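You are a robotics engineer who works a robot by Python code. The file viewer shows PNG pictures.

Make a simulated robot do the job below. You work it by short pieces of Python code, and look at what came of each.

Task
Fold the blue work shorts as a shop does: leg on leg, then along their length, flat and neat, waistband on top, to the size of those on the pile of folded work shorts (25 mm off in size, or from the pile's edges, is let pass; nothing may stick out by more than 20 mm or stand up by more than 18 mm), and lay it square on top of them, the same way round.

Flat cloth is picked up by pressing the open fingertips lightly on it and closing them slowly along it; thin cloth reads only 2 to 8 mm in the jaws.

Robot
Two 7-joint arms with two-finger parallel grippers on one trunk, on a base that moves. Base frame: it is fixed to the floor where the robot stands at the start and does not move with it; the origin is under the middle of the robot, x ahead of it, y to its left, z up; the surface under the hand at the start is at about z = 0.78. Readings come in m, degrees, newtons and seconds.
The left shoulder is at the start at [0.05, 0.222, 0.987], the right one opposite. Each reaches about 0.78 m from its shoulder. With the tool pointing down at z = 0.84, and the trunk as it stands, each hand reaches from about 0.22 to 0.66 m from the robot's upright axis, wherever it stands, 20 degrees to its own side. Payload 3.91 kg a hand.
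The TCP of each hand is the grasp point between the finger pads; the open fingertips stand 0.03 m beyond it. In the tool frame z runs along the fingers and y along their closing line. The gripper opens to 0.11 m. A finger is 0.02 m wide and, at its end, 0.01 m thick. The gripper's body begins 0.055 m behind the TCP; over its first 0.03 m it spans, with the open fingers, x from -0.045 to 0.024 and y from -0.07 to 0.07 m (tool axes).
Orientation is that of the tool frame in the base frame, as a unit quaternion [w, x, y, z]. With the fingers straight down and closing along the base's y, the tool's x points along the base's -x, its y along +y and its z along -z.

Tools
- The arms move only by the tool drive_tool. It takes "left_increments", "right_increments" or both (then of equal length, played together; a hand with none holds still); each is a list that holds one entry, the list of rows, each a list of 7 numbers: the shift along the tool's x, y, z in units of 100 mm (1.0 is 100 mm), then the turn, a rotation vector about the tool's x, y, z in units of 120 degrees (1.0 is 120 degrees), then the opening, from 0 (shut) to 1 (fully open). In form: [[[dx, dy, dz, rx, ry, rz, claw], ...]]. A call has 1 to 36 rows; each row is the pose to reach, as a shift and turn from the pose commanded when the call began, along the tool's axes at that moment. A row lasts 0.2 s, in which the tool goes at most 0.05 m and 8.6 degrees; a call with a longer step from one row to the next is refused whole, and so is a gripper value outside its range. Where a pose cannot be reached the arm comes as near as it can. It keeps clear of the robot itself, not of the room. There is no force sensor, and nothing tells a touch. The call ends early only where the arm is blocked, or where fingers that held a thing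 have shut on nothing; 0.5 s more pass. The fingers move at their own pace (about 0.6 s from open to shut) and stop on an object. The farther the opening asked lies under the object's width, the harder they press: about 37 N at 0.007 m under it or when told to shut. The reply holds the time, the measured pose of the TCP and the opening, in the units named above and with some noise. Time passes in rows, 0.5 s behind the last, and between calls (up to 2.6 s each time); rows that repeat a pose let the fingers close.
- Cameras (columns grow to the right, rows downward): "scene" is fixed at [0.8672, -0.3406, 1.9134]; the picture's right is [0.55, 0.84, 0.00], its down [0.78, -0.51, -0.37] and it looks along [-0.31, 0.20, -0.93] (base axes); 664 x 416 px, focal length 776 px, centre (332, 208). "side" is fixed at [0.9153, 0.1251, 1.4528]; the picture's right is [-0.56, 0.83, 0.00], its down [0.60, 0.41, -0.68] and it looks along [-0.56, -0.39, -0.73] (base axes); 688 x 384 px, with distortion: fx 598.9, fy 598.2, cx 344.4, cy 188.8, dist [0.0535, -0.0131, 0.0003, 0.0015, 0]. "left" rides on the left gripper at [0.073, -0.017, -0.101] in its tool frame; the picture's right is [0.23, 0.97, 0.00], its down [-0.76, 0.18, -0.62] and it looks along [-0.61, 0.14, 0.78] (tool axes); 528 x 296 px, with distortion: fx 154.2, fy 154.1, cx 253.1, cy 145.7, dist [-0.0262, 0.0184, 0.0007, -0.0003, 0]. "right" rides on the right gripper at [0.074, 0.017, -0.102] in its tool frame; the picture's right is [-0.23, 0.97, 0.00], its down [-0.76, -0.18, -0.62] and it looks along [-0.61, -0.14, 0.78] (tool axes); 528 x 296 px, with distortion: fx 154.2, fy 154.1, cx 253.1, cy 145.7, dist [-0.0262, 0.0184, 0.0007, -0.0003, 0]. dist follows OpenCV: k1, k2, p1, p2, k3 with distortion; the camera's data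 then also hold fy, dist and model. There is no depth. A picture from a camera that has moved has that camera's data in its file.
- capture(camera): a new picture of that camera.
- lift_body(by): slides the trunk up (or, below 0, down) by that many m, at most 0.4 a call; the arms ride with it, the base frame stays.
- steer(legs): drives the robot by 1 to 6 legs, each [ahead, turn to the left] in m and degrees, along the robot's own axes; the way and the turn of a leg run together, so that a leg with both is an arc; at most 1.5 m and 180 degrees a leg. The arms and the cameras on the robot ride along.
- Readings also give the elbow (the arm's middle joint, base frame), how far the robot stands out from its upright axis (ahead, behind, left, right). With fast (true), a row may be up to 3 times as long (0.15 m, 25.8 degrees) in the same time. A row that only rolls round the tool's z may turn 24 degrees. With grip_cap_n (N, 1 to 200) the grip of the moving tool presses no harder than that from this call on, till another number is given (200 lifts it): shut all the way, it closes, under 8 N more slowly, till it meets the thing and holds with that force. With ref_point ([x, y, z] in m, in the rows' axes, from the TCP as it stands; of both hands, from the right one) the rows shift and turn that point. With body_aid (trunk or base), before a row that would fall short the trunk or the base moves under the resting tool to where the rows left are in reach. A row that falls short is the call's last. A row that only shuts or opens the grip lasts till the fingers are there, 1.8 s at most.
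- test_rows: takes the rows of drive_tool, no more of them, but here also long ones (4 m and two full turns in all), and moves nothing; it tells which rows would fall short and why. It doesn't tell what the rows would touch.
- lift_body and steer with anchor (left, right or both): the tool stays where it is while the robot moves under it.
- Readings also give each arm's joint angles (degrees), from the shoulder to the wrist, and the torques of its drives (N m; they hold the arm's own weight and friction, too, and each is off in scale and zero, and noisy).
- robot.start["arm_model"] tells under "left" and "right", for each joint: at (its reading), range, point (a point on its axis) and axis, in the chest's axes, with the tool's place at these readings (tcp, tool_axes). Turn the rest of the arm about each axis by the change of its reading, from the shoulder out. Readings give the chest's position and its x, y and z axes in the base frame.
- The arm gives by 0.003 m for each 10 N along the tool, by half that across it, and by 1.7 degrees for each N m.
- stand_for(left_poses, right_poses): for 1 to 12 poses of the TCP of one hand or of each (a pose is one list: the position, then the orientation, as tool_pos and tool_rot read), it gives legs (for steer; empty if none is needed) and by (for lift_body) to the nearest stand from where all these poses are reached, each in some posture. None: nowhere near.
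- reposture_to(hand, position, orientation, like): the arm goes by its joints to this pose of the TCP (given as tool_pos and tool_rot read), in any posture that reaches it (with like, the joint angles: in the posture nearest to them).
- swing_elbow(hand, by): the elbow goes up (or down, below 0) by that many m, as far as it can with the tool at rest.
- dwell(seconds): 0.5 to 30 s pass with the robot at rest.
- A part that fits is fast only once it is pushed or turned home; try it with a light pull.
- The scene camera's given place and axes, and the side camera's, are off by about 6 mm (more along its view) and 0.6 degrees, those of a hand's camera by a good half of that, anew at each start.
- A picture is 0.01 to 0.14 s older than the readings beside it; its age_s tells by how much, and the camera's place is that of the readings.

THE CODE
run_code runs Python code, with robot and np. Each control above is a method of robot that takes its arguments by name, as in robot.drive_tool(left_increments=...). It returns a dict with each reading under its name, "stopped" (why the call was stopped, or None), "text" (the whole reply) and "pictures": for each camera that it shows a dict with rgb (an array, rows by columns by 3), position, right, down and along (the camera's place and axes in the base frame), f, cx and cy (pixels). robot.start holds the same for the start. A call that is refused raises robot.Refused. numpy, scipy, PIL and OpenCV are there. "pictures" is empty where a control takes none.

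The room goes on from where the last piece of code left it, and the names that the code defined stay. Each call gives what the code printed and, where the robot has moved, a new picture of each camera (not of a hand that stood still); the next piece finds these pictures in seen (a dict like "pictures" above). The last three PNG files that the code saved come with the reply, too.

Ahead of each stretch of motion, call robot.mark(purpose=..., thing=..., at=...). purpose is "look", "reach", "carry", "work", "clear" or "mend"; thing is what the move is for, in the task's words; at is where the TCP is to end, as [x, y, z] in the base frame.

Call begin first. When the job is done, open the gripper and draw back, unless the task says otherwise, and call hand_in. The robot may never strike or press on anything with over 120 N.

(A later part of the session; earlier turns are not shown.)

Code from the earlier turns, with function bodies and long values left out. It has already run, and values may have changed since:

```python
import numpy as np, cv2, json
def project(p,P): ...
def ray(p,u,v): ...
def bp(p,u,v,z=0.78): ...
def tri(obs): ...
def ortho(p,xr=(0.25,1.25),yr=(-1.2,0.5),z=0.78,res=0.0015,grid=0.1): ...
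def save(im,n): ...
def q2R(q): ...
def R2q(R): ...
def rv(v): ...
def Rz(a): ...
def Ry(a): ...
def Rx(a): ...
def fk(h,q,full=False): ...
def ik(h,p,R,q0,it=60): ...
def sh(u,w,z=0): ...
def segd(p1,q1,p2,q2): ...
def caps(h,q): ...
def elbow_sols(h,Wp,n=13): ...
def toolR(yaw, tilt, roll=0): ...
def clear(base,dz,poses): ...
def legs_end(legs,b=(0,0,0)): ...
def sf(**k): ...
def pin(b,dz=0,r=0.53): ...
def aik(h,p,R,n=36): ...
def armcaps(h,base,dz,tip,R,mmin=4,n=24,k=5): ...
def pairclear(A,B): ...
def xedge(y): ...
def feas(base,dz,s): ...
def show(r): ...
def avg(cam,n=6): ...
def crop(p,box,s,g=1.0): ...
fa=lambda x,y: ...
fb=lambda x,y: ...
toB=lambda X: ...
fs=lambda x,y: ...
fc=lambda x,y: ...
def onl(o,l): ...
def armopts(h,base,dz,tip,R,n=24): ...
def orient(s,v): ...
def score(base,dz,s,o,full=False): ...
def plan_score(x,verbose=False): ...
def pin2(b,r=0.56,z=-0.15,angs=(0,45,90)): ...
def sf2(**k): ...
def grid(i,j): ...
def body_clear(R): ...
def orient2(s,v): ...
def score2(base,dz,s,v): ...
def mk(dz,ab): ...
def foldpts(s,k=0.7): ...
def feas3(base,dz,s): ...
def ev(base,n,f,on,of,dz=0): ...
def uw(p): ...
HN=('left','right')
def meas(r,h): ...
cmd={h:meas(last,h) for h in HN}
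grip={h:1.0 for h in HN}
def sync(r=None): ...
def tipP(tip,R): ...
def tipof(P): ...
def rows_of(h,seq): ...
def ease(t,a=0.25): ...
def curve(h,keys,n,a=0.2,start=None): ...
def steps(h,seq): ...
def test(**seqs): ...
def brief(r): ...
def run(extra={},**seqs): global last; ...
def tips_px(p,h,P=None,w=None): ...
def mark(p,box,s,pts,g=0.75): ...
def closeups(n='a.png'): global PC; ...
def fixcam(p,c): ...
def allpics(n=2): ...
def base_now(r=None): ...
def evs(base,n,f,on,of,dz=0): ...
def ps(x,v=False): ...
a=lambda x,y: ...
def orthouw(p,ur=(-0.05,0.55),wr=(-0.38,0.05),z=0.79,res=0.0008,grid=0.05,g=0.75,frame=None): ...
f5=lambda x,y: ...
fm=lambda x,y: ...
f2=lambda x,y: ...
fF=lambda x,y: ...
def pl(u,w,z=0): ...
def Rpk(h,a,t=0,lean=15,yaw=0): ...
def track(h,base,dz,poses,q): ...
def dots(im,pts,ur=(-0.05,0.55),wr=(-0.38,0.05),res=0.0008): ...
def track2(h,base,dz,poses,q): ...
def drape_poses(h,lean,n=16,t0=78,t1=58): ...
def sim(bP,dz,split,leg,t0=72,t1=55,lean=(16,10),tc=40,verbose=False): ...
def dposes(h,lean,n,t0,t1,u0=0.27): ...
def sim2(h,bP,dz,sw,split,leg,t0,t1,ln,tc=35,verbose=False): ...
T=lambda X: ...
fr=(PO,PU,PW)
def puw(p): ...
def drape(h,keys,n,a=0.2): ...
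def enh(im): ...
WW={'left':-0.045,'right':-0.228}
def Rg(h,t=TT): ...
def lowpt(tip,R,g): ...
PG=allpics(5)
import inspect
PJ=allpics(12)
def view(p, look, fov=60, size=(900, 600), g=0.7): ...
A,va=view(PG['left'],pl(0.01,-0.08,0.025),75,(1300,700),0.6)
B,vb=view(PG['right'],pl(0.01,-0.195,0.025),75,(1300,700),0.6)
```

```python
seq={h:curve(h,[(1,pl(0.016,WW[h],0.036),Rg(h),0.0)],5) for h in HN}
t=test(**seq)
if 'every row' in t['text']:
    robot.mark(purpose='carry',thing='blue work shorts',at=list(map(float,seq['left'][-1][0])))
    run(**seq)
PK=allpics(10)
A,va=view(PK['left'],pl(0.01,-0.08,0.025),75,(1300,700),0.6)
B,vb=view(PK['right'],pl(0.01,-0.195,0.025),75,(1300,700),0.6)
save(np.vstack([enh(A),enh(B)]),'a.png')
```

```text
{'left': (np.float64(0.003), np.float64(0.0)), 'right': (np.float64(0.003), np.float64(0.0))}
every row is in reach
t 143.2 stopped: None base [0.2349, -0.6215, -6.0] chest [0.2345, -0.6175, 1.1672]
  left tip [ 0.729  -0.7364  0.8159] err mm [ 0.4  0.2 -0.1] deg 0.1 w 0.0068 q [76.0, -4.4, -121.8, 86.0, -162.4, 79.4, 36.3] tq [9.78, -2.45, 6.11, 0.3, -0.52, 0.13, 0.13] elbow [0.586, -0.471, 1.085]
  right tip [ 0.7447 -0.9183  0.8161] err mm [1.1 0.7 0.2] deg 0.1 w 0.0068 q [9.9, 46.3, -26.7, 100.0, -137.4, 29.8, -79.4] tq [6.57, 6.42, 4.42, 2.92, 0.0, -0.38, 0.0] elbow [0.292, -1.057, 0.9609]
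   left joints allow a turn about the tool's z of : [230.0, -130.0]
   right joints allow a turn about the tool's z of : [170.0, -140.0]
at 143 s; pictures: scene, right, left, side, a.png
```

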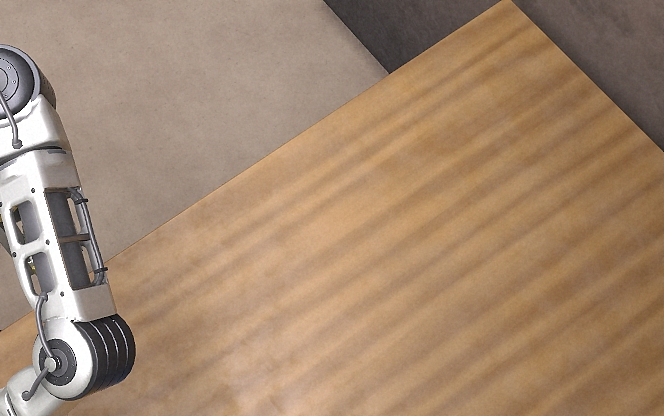

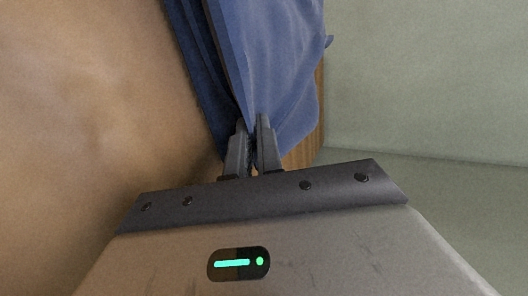

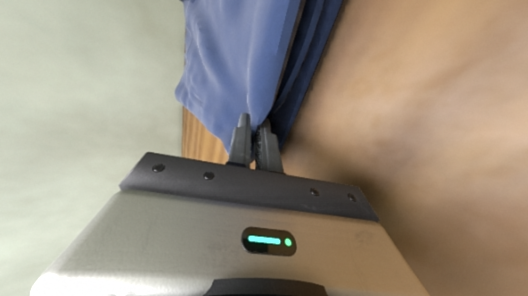

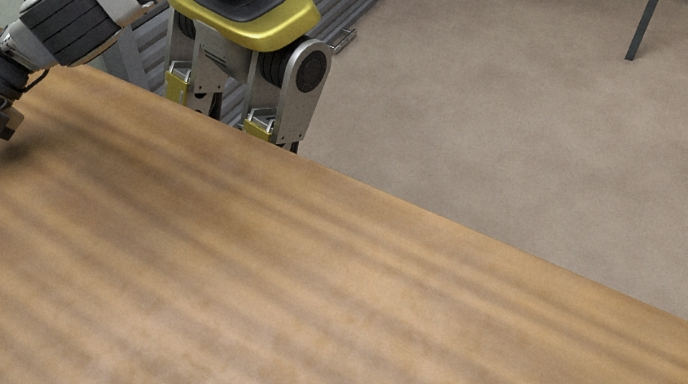

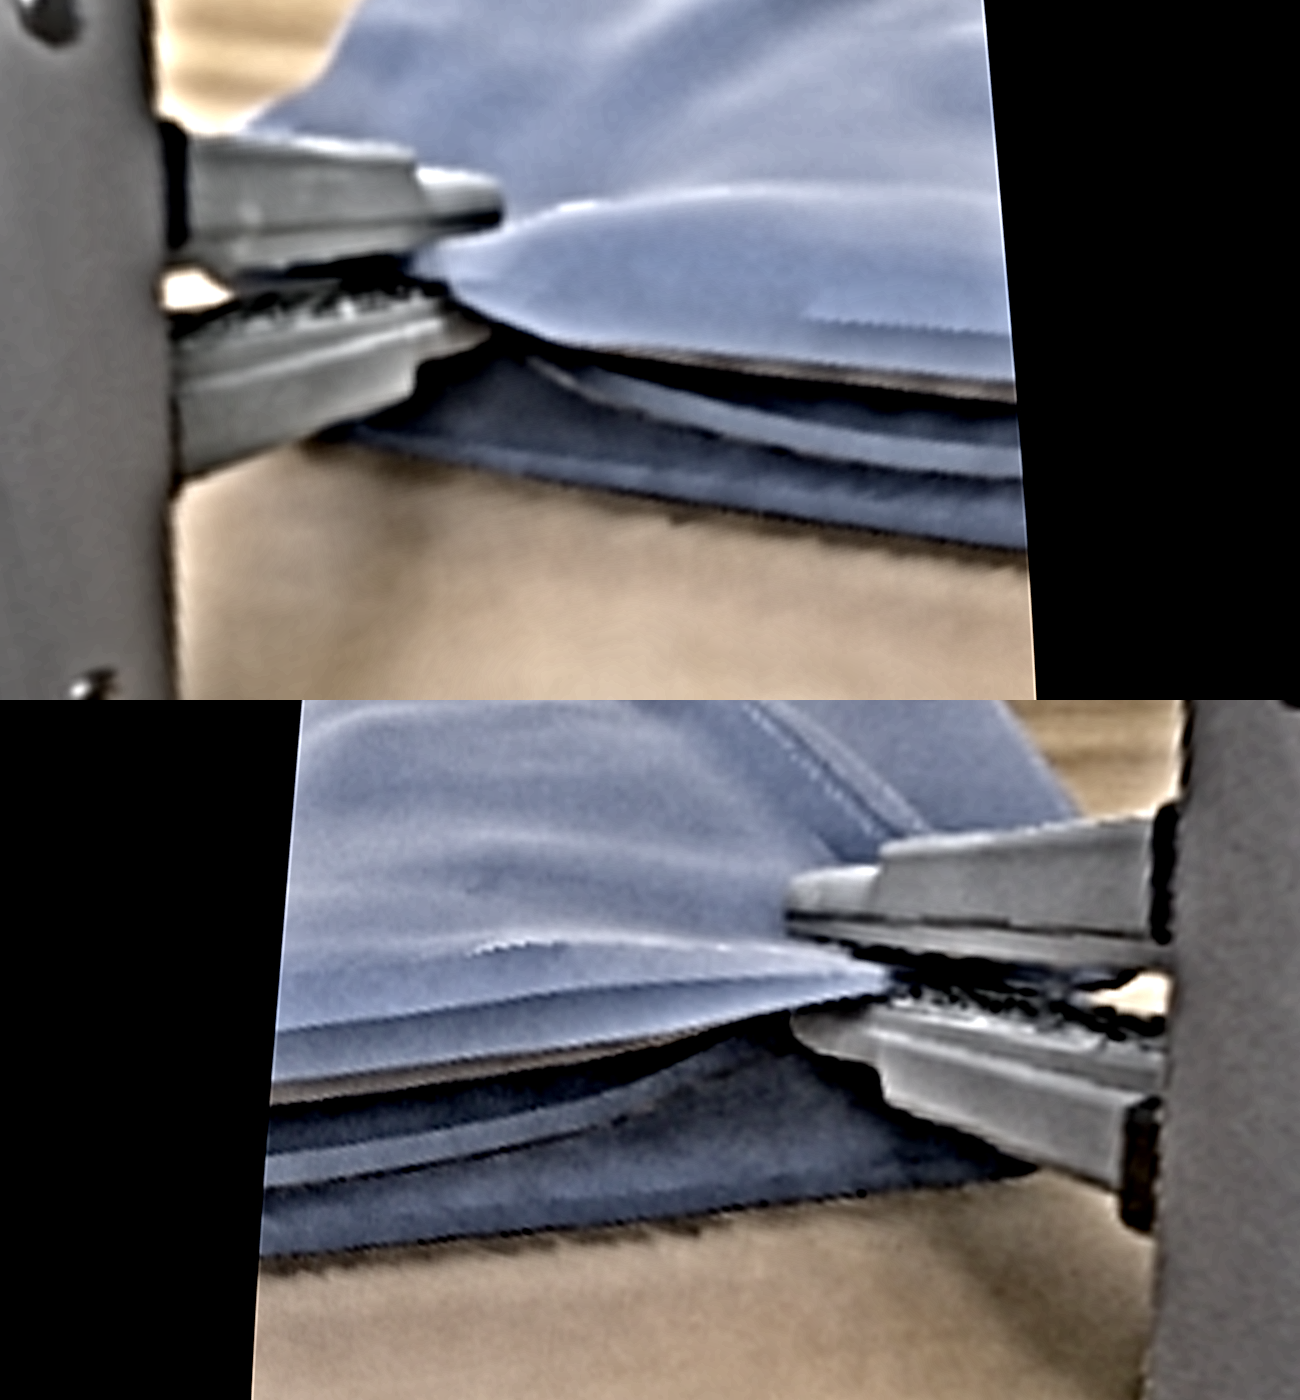

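```python
rows=[]
for P in (PG,PJ,PK):
    rows.append(np.hstack([enh(orthouw(P['left'],(-0.04,0.07),(-0.16,0.03),z=0.78+0.018,frame=fr,res=0.0003,grid=0.02,g=0.55)),enh(orthouw(P['right'],(-0.04,0.07),(-0.31,-0.12),z=0.78+0.018,frame=fr,res=0.0003,grid=0.02,g=0.55))]))
save(np.vstack(rows),'a.png')
rows=[]
for P in (PJ,PK):
    rows.append(np.hstack([enh(orthouw(P['left'],(-0.04,0.34),(-0.22,0.06),z=0.78+0.04,frame=fr,res=0.0005,grid=0.05,g=0.7)),enh(orthouw(P['right'],(-0.04,0.34),(-0.36,-0.08),z=0.78+0.04,frame=fr,res=0.0005,grid=0.05,g=0.7))]))
save(np.vstack(rows),'b.png')
```

```text
at 143 s; pictures: a.png, b.png
```

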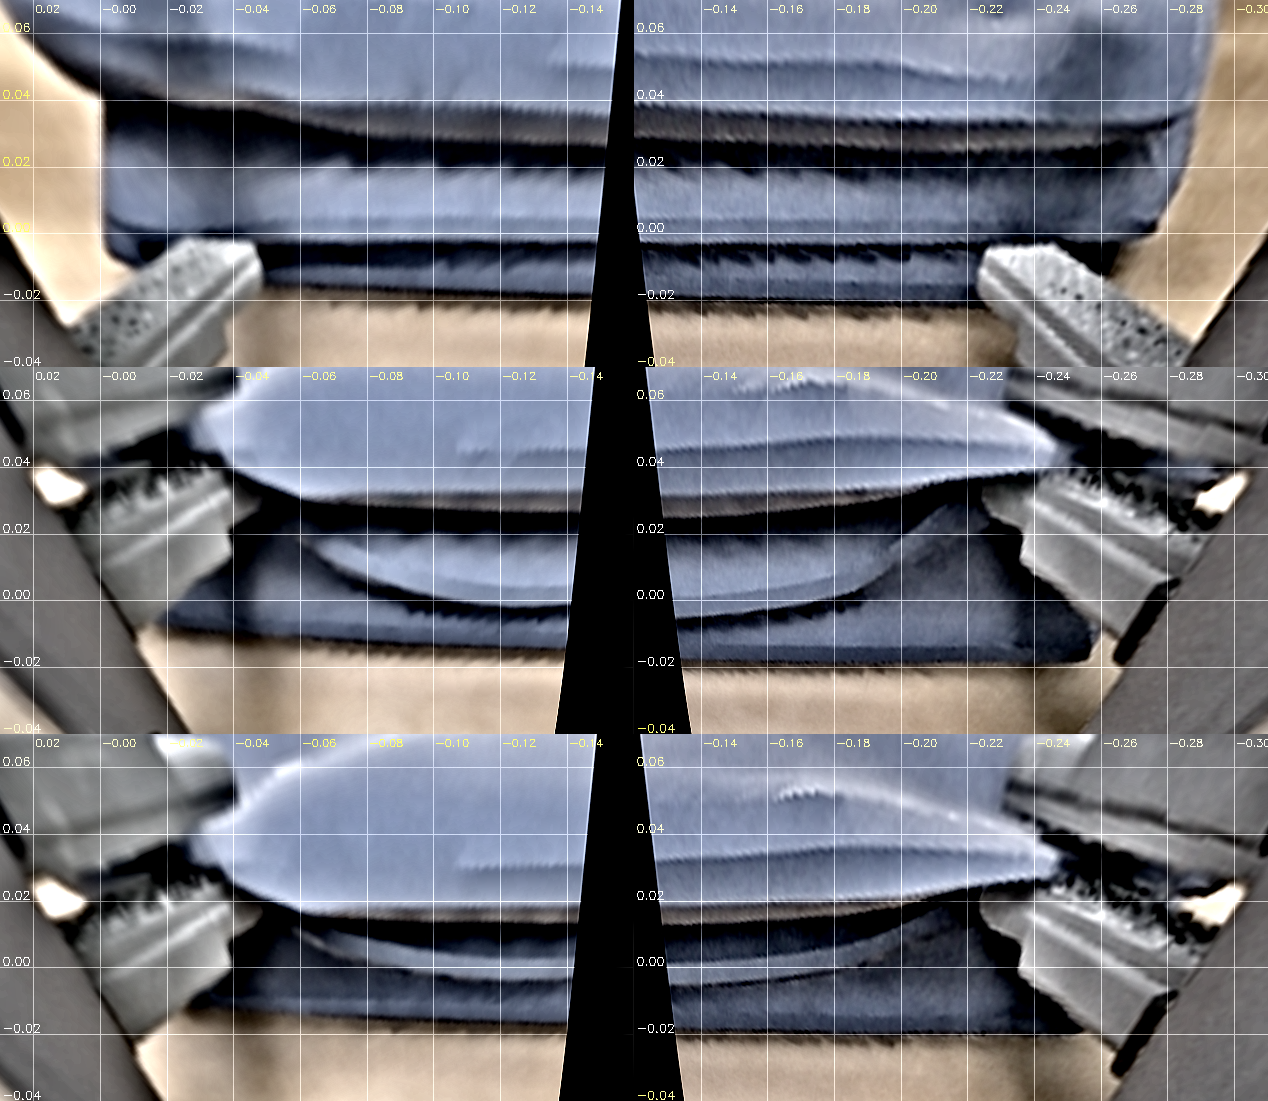

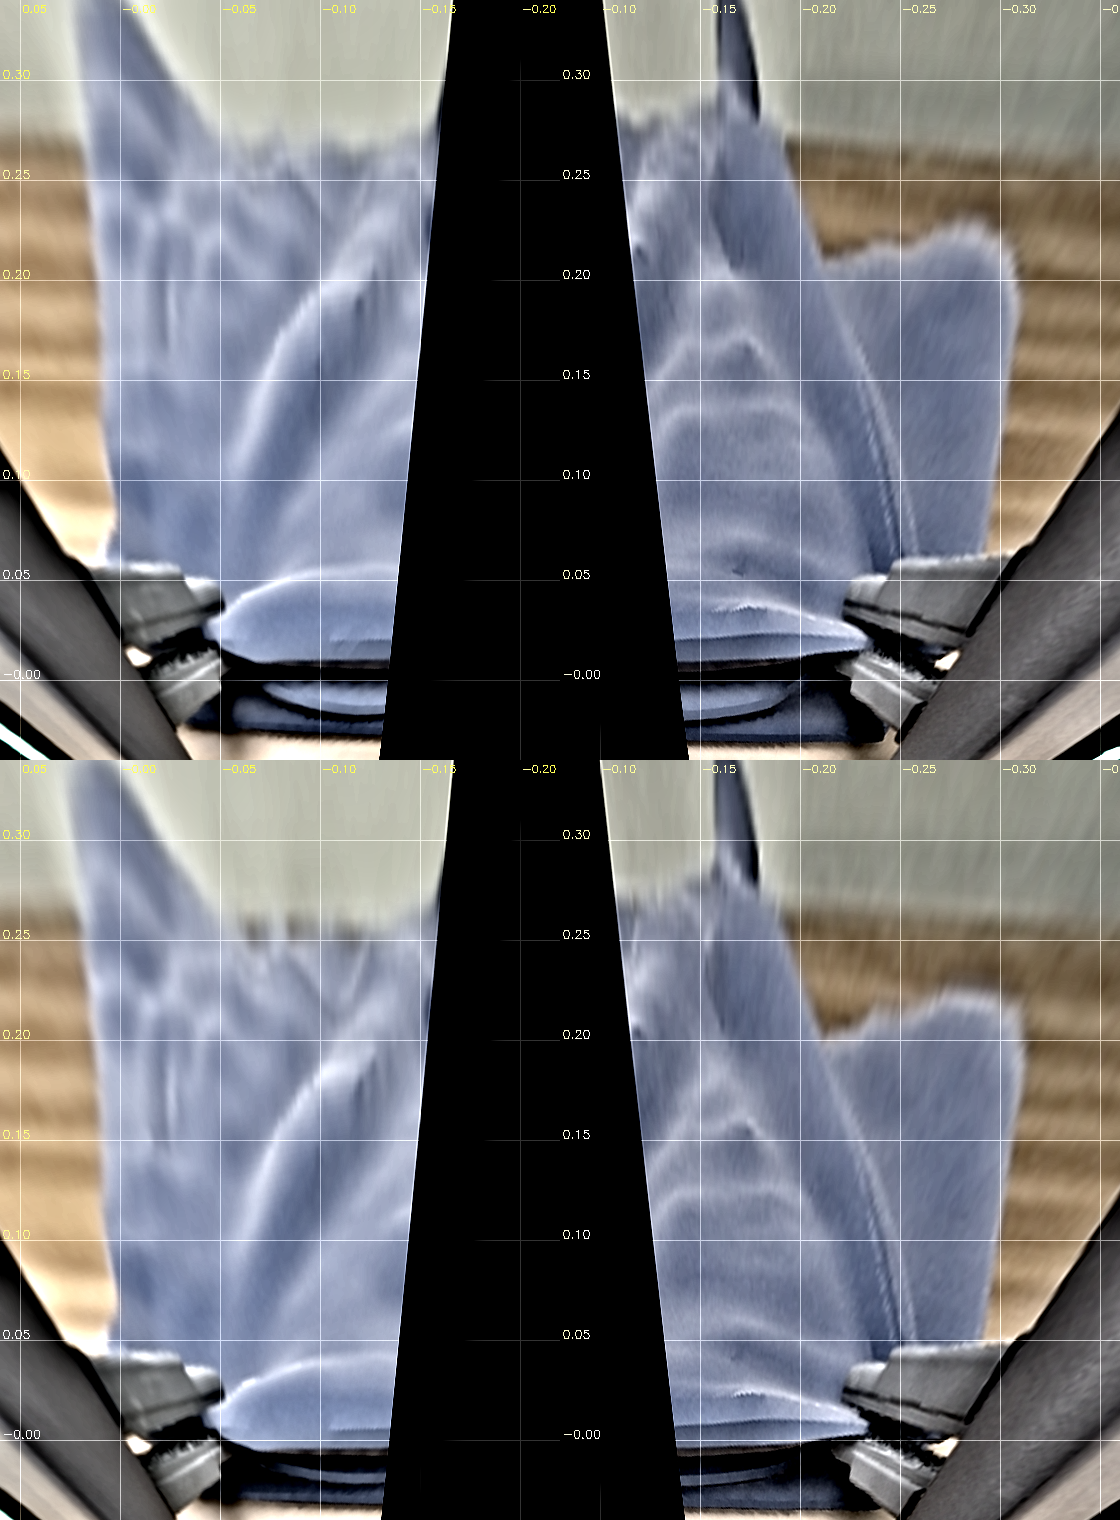

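```python
seq={h:curve(h,[(1,pl(0.019,WW[h],0.071),Rg(h),0.0)],6) for h in HN}
t=test(**seq)
if 'every row' in t['text']:
    robot.mark(purpose='mend',thing='pile of folded work shorts',at=list(map(float,seq['left'][-1][0])))
    run(**seq)
PL_=allpics(10)
A,va=view(PL_['left'],pl(0.01,-0.08,0.03),75,(1300,700),0.6)
B,vb=view(PL_['right'],pl(0.01,-0.195,0.03),75,(1300,700),0.6)
save(np.vstack([enh(A),enh(B)]),'a.png')
rows=[]
for P in (PJ,PK,PL_):
    rows.append(np.hstack([enh(orthouw(P['left'],(-0.04,0.07),(-0.16,0.03),z=0.78+0.018,frame=fr,res=0.0003,grid=0.02,g=0.55)),enh(orthouw(P['right'],(-0.04,0.07),(-0.31,-0.12),z=0.78+0.018,frame=fr,res=0.0003,grid=0.02,g=0.55))]))
save(np.vstack(rows),'b.png')
```

```text
{'left': (np.float64(0.007), np.float64(0.0)), 'right': (np.float64(0.007), np.float64(0.0))}
every row is in reach
t 144.9 stopped: None base [0.2349, -0.6215, -6.0] chest [0.2346, -0.6176, 1.167]
  left tip [ 0.7318 -0.7363  0.8512] err mm [ 0.2 -0.1  0.2] deg 0.2 w 0.0065 q [80.2, -2.6, -118.8, 90.7, -159.1, 81.4, 33.9] tq [11.73, -1.25, 7.06, 0.12, -0.88, 0.35, 0.06] elbow [0.593, -0.464, 1.107]
  right tip [ 0.7477 -0.9181  0.8512] err mm [1.1 0.6 0.3] deg 0.2 w 0.0067 q [11.2, 47.4, -23.9, 104.5, -136.5, 35.8, -77.9] tq [6.82, 6.27, 5.46, 3.86, -0.13, -0.8, 0.01] elbow [0.296, -1.062, 0.967]
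   left joints allow a turn about the tool's z of : [230.0, -140.0]
   right joints allow a turn about the tool's z of : [170.0, -150.0]
at 145 s; pictures: scene, right, left, side, a.png, b.png
```

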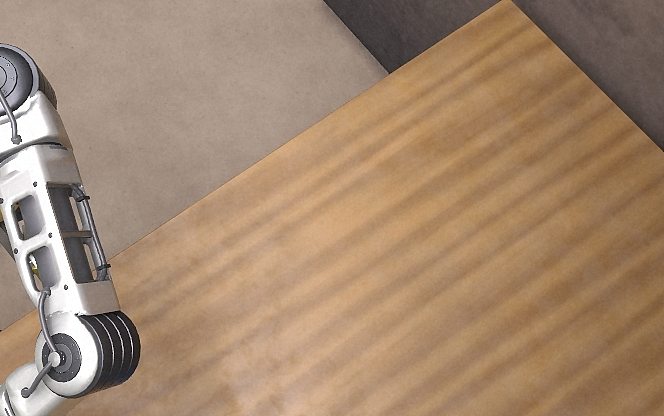

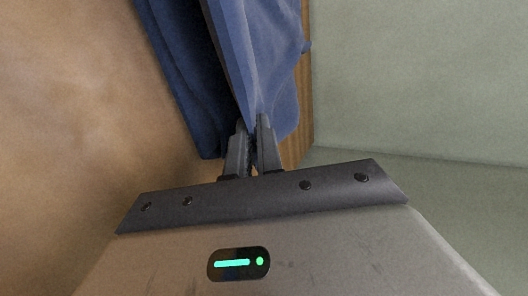

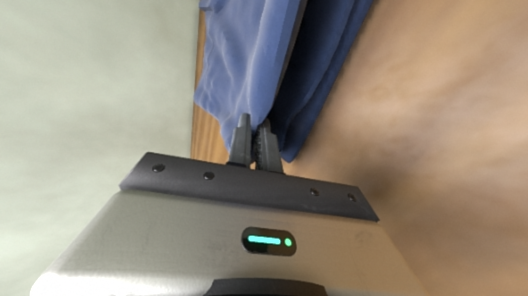

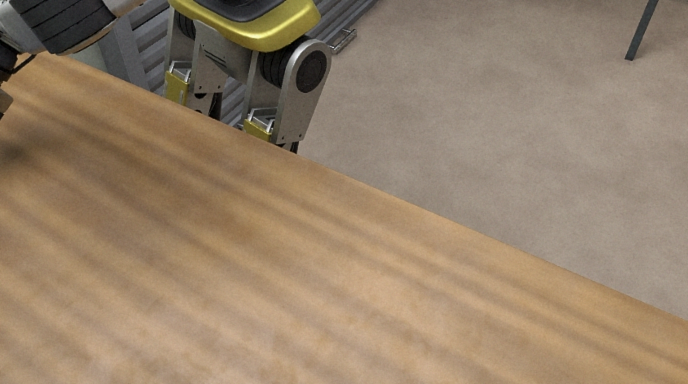

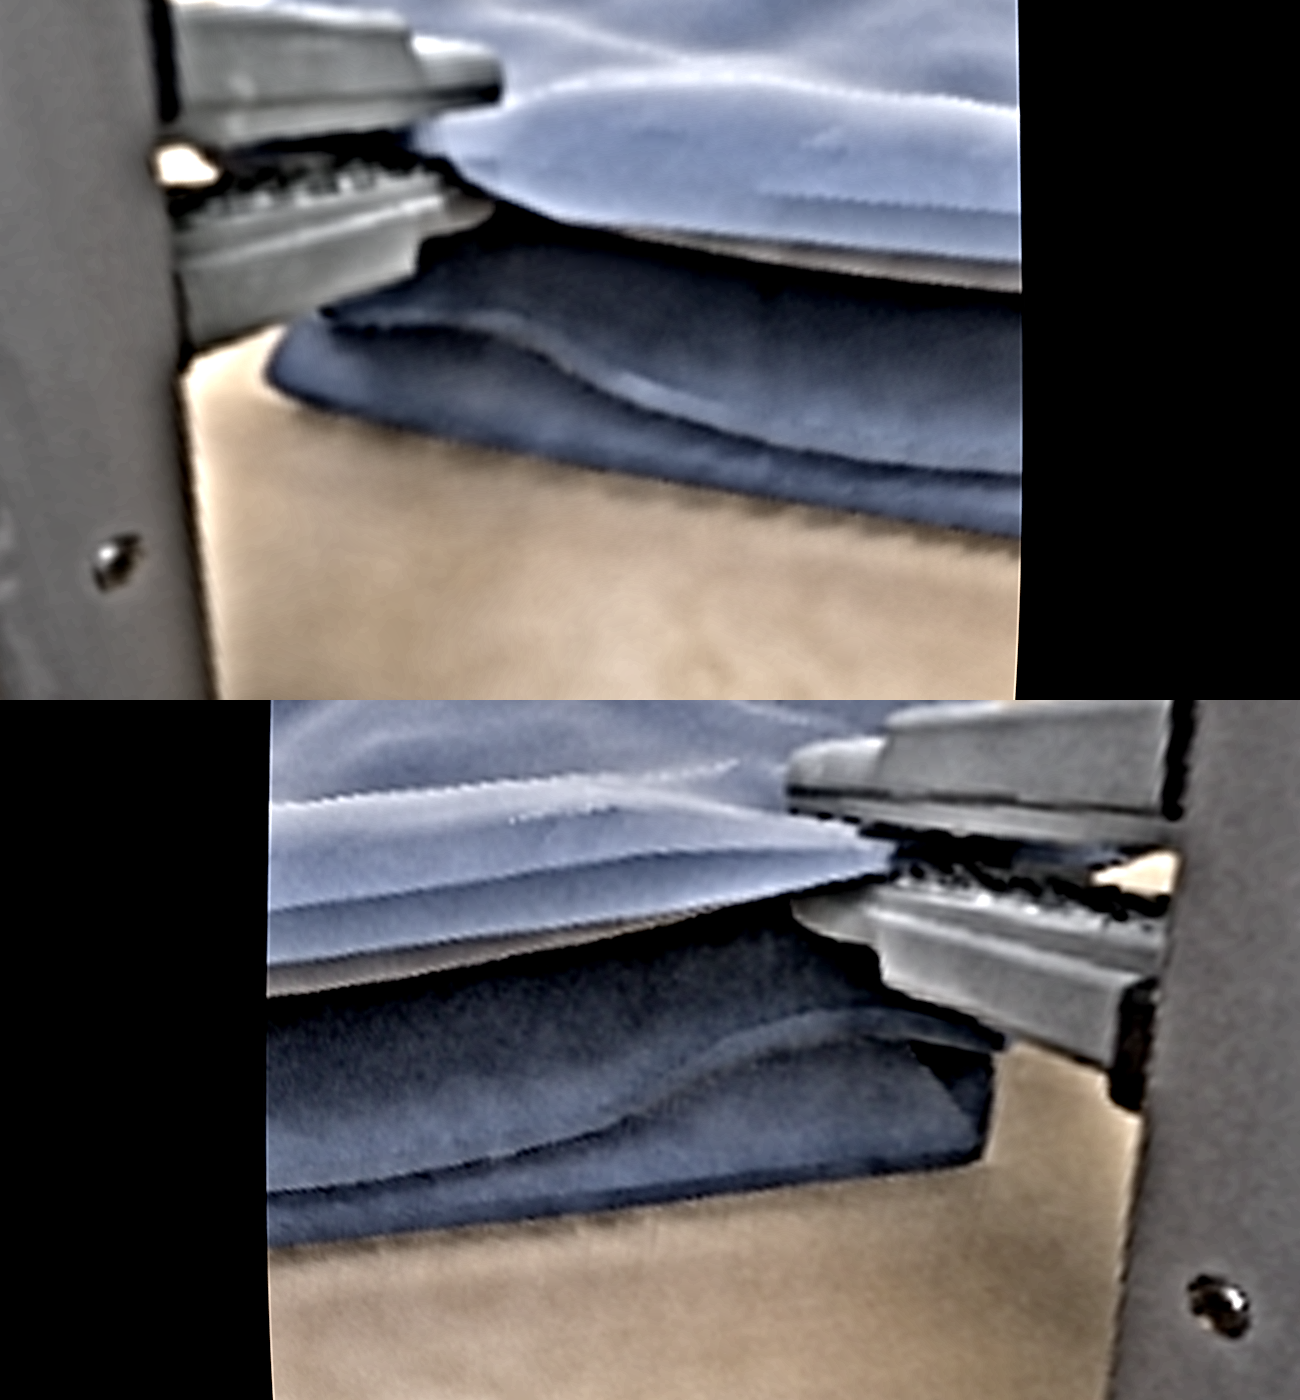

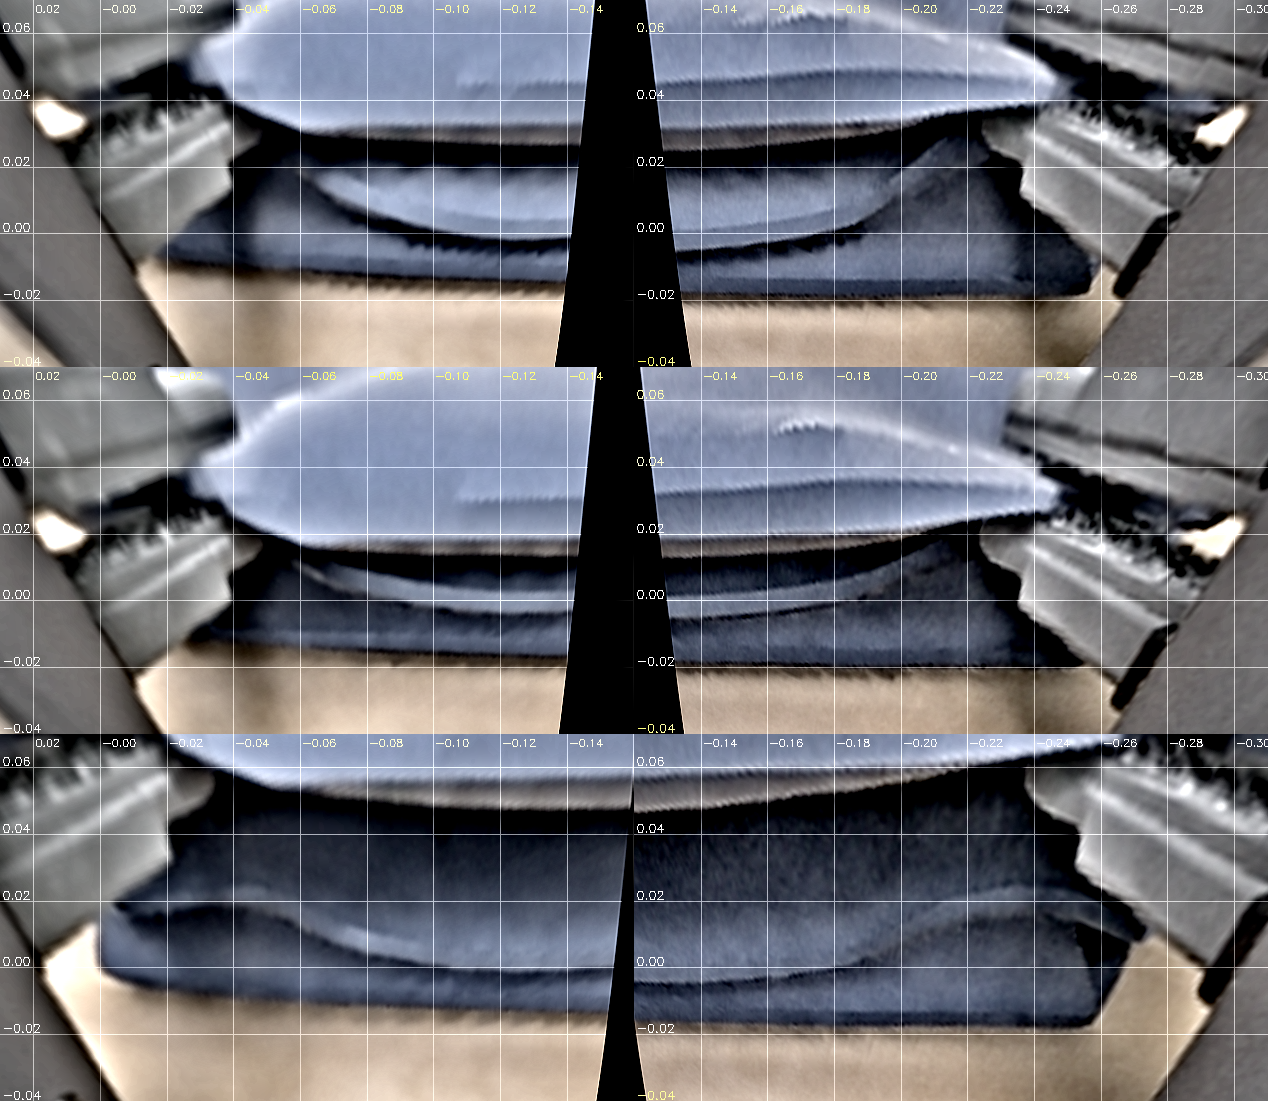

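```python
seq={h:curve(h,[(1,pl(0.035,WW[h],0.071),Rg(h),0.0)],4) for h in HN}
t=test(**seq)
if 'every row' in t['text']:
    robot.mark(purpose='mend',thing='pile of folded work shorts',at=list(map(float,seq['left'][-1][0])))
    run(**seq)
PM=allpics(12)
rows=[]
for P in (PL_,PM):
    rows.append(np.hstack([enh(orthouw(P['left'],(-0.03,0.07),(-0.14,0.02),z=0.78+0.018,frame=fr,res=0.0002,grid=0.01,g=0.5)),enh(orthouw(P['right'],(-0.03,0.07),(-0.30,-0.14),z=0.78+0.018,frame=fr,res=0.0002,grid=0.01,g=0.5))]))
save(np.vstack(rows),'b.png')
for h in HN: print(puw(PL_[h]['position']),puw(PM[h]['position']))
```

```text
{'left': (np.float64(0.005), np.float64(0.0)), 'right': (np.float64(0.005), np.float64(0.0))}
every row is in reach
t 146.2 stopped: None base [0.2349, -0.6215, -6.0] chest [0.2345, -0.6176, 1.167]
  left tip [ 0.7478 -0.7349  0.8512] err mm [0.3 0.  0.2] deg 0.2 w 0.0065 q [80.5, -2.1, -118.6, 88.3, -158.9, 78.6, 32.7] tq [11.4, -1.27, 6.92, -0.34, -0.9, 0.39, 0.07] elbow [0.594, -0.461, 1.108]
  right tip [ 0.7634 -0.9169  0.8514] err mm [0.9 0.5 0.6] deg 0.3 w 0.0067 q [14.8, 45.7, -25.6, 101.2, -135.5, 36.4, -79.5] tq [7.81, 5.7, 5.2, 3.58, -0.12, -0.79, 0.03] elbow [0.311, -1.057, 0.965]
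   left joints allow a turn about the tool's z of : [230.0, -140.0]
   right joints allow a turn about the tool's z of : [190.0, -150.0]
[-0.0892 -0.0953  0.1626] [-0.0738 -0.0952  0.1626]
[-0.0906 -0.1803  0.1642] [-0.0749 -0.1803  0.1646]
at 147 s; pictures: scene, right, left, side, b.png
```

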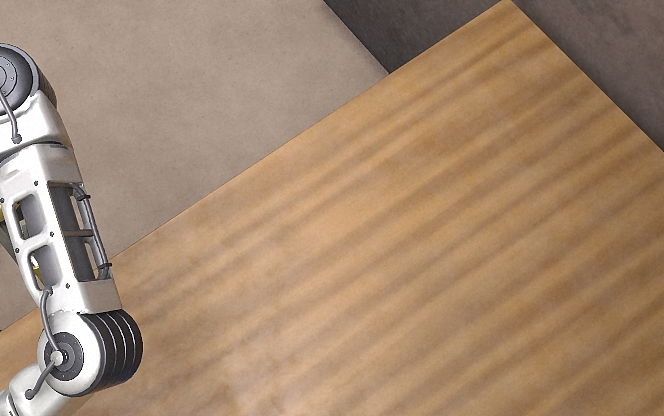

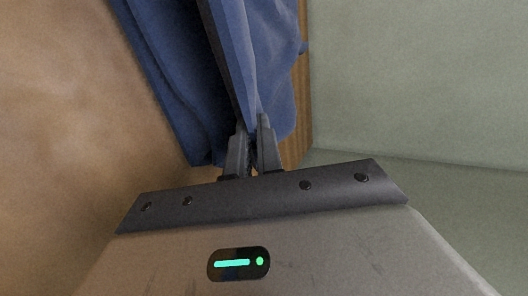

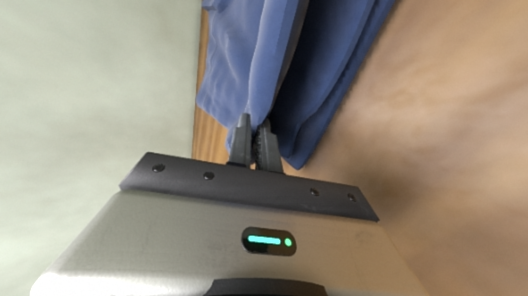

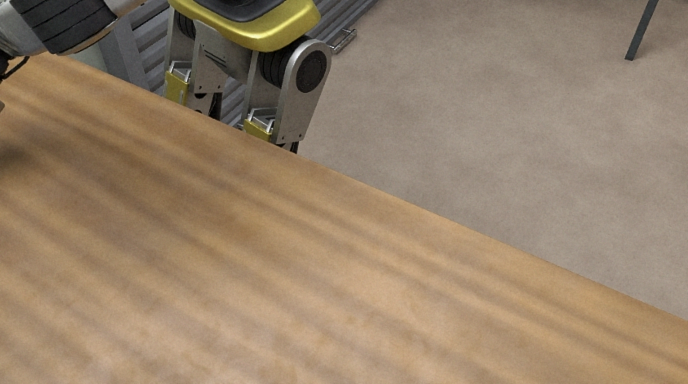

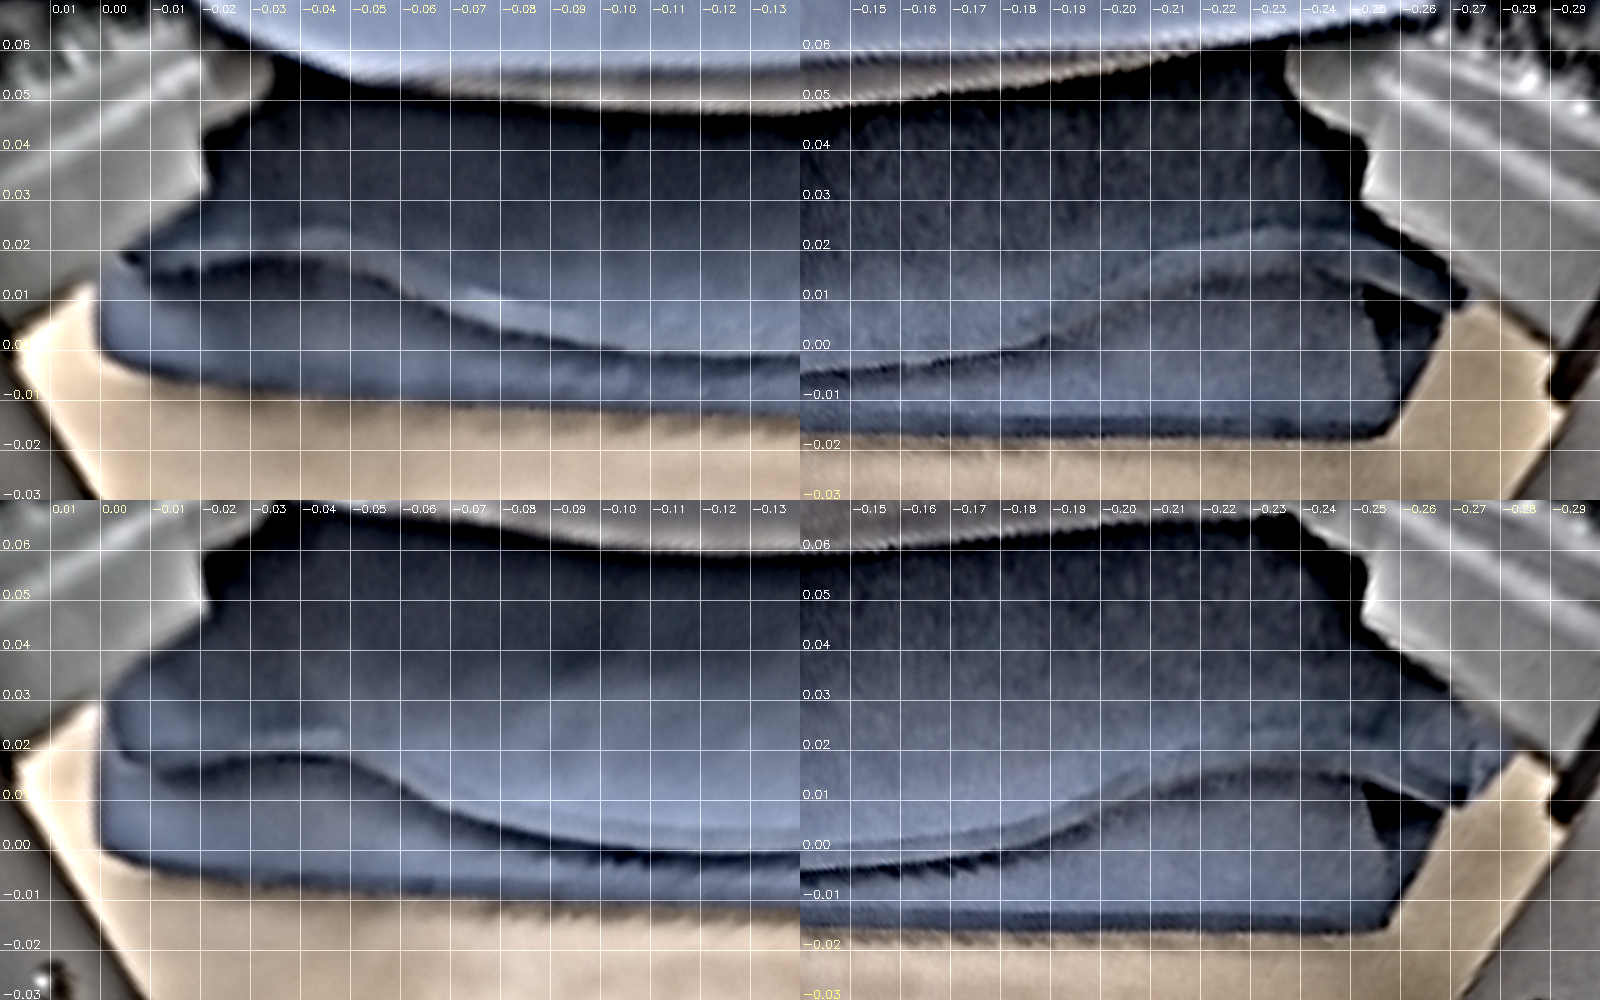

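```python
for h in HN: 
    P=lowpt(pl(0.036,WW[h],0.031),Rg(h),0.0066/0.11); print(h,np.array([puw(p) for p in P])[np.argsort(P[:,2])[:2]])
seq={h:curve(h,[(1,pl(0.036,WW[h],0.031),Rg(h),0.0)],7) for h in HN}
t=test(**seq)
if 'every row' in t['text']:
    robot.mark(purpose='mend',thing='pile of folded work shorts',at=list(map(float,seq['left'][-1][0])))
    run(**seq)
PN=allpics(10)
def edgeview(Ps,name='b.png'):
    rows=[]
    for P in Ps:
        rows.append(np.hstack([enh(orthouw(P['left'],(-0.03,0.07),(-0.14,0.02),z=0.78+0.018,frame=fr,res=0.0002,grid=0.01,g=0.5)),enh(orthouw(P['right'],(-0.03,0.07),(-0.30,-0.14),z=0.78+0.018,frame=fr,res=0.0002,grid=0.01,g=0.5))]))
    save(np.vstack(rows),name)
edgeview((PM,PN))
```

```text
left [[ 0.0302 -0.0352  0.0189]
 [ 0.0273 -0.0548  0.0208]]
right [[ 0.0304 -0.2378  0.0188]
 [ 0.0272 -0.2182  0.0209]]
{'left': (np.float64(0.007), np.float64(0.0)), 'right': (np.float64(0.007), np.float64(0.0))}
every row is in reach
t 148.4 stopped: None base [0.2349, -0.6215, -6.0] chest [0.2335, -0.6173, 1.1671]
  left tip [ 0.749  -0.7352  0.8145] err mm [ 0.3 -0.4  3.2] deg 0.7 w 0.0068 q [75.6, -3.9, -121.5, 82.3, -163.1, 76.0, 35.0] tq [8.62, -1.22, 5.04, -0.11, 0.14, -0.12, 0.1] elbow [0.586, -0.469, 1.084]
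  right tip [ 0.764  -0.9165  0.814 ] err mm [0.4 0.7 2.9] deg 0.3 w 0.0067 q [13.8, 43.4, -28.0, 95.4, -135.4, 30.0, -83.0] tq [6.33, 5.29, 3.65, 1.69, -0.08, -0.14, -0.06] elbow [0.309, -1.048, 0.955]
   left joints allow a turn about the tool's z of : [230.0, -140.0]
   right joints allow a turn about the tool's z of : [170.0, -140.0]
at 149 s; pictures: scene, right, left, side, b.png
```

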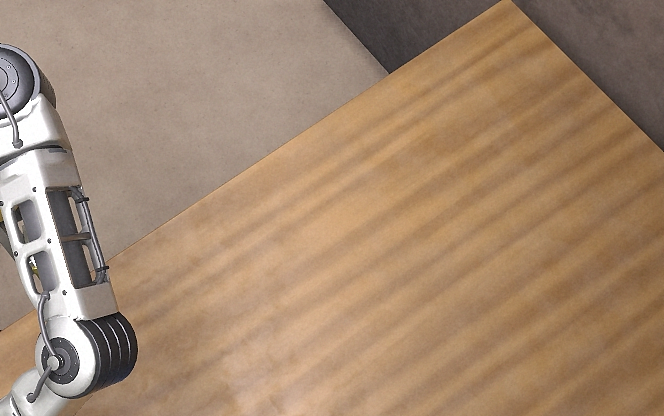

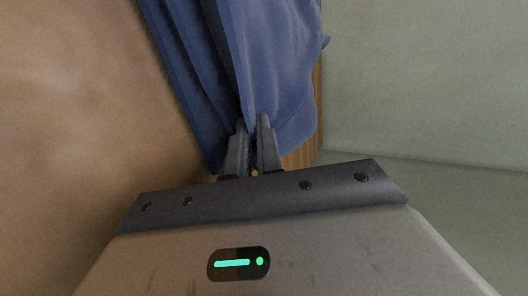

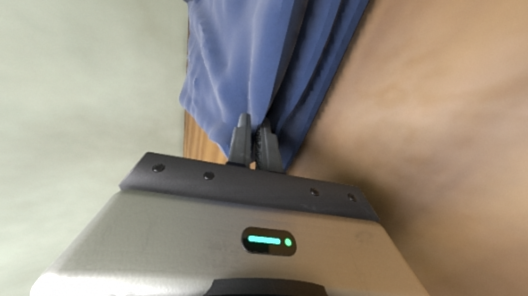

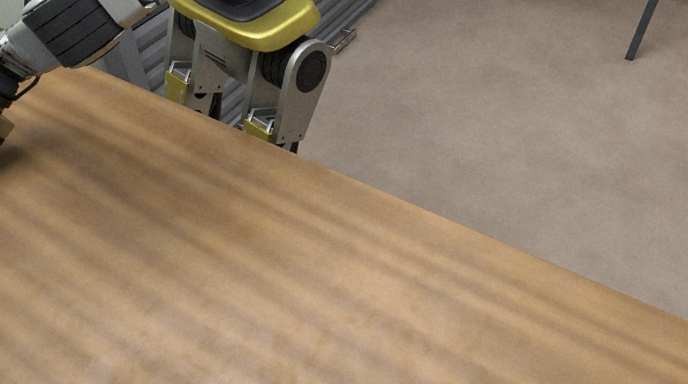

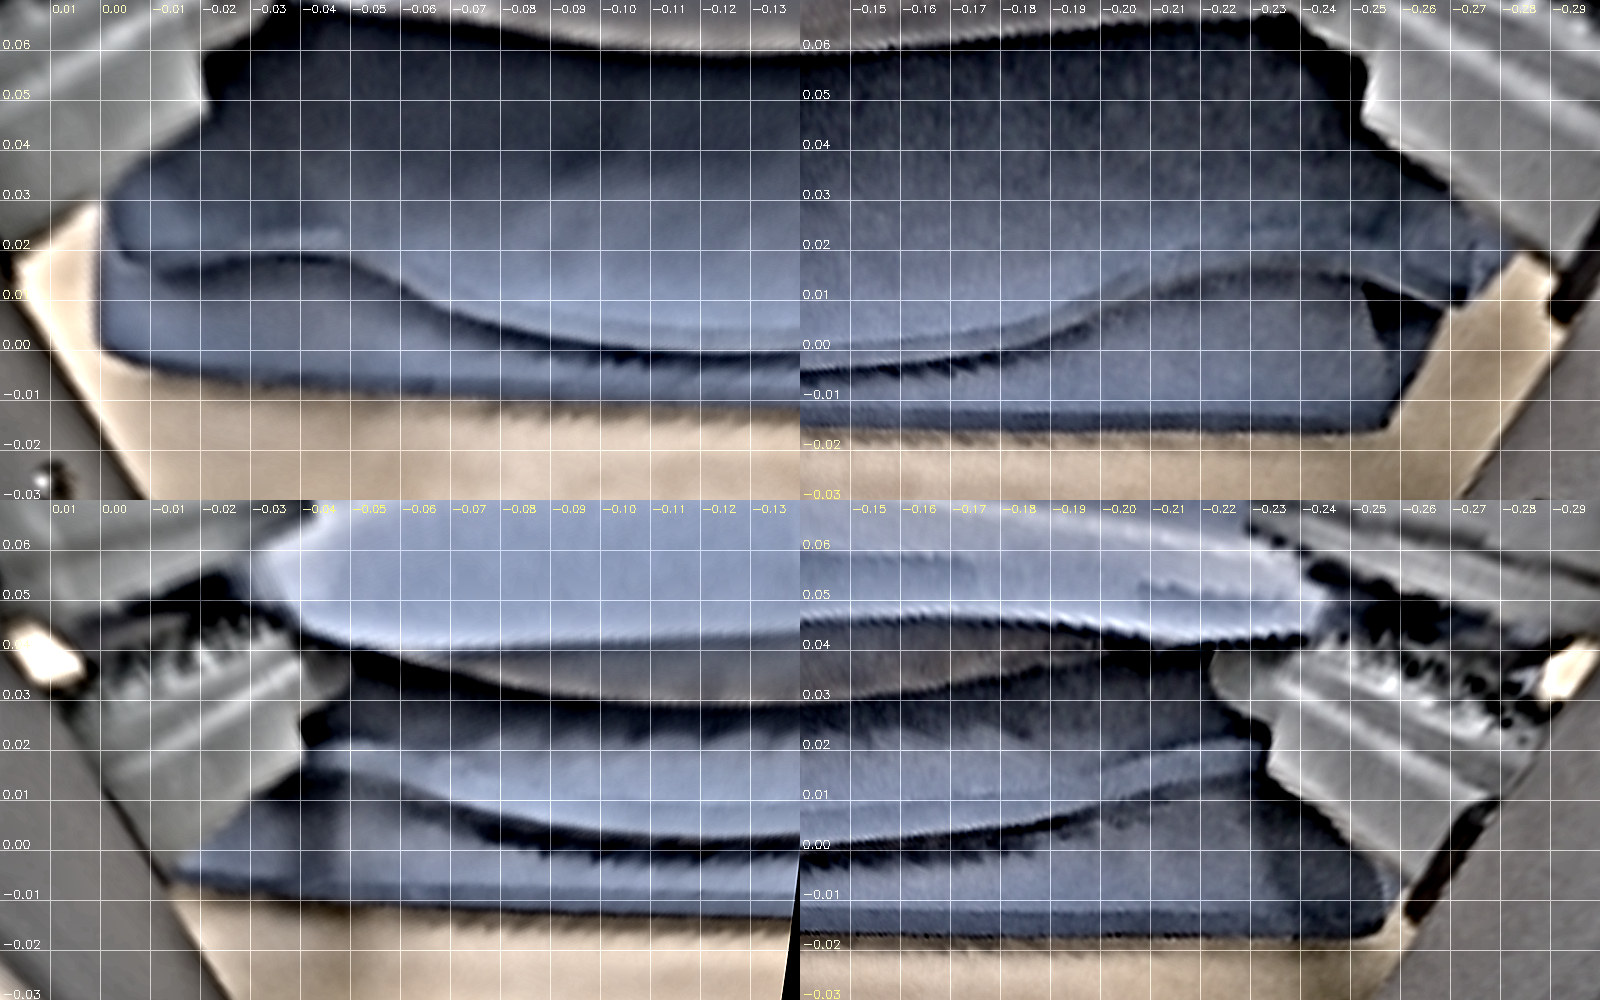

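```python
seq={h:curve(h,[(0.3,pl(0.031,WW[h],0.032),Rg(h),0.0),(1,pl(0.016,WW[h],0.032),Rg(h),0.0)],8) for h in HN}
t=test(**seq)
if 'every row' in t['text']:
    robot.mark(purpose='mend',thing='pile of folded work shorts',at=list(map(float,seq['left'][-1][0])))
    run(**seq)
PO_=allpics(10)
edgeview((PK,PN,PO_))
rows=[]
for P in (PK,PO_):
    rows.append(np.hstack([enh(orthouw(P['left'],(-0.04,0.34),(-0.22,0.06),z=0.78+0.04,frame=fr,res=0.0005,grid=0.05,g=0.7)),enh(orthouw(P['right'],(-0.04,0.34),(-0.36,-0.08),z=0.78+0.04,frame=fr,res=0.0005,grid=0.05,g=0.7))]))
save(np.vstack(rows),'a.png')
```

```text
{'left': (np.float64(0.003), np.float64(0.0)), 'right': (np.float64(0.003), np.float64(0.0))}
every row is in reach
t 151.1 stopped: None base [0.2349, -0.6215, -6.0] chest [0.2343, -0.6175, 1.167]
  left tip [ 0.7295 -0.7363  0.8128] err mm [0.8 0.2 0.7] deg 0.2 w 0.0067 q [75.1, -4.2, -121.6, 85.3, -163.2, 79.4, 36.0] tq [9.3, -2.37, 5.93, 0.96, -0.32, 0.02, 0.09] elbow [0.585, -0.471, 1.081]
  right tip [ 0.7447 -0.9183  0.8132] err mm [1.  0.7 1.2] deg 0.2 w 0.0068 q [9.3, 45.4, -25.9, 99.5, -137.1, 29.6, -80.9] tq [5.75, 6.37, 4.47, 3.22, 0.0, -0.4, -0.05] elbow [0.291, -1.054, 0.958]
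   left joints allow a turn about the tool's z of : [230.0, -130.0]
   right joints allow a turn about the tool's z of : [170.0, -140.0]
at 151 s; pictures: scene, right, left, side, b.png, a.png
```

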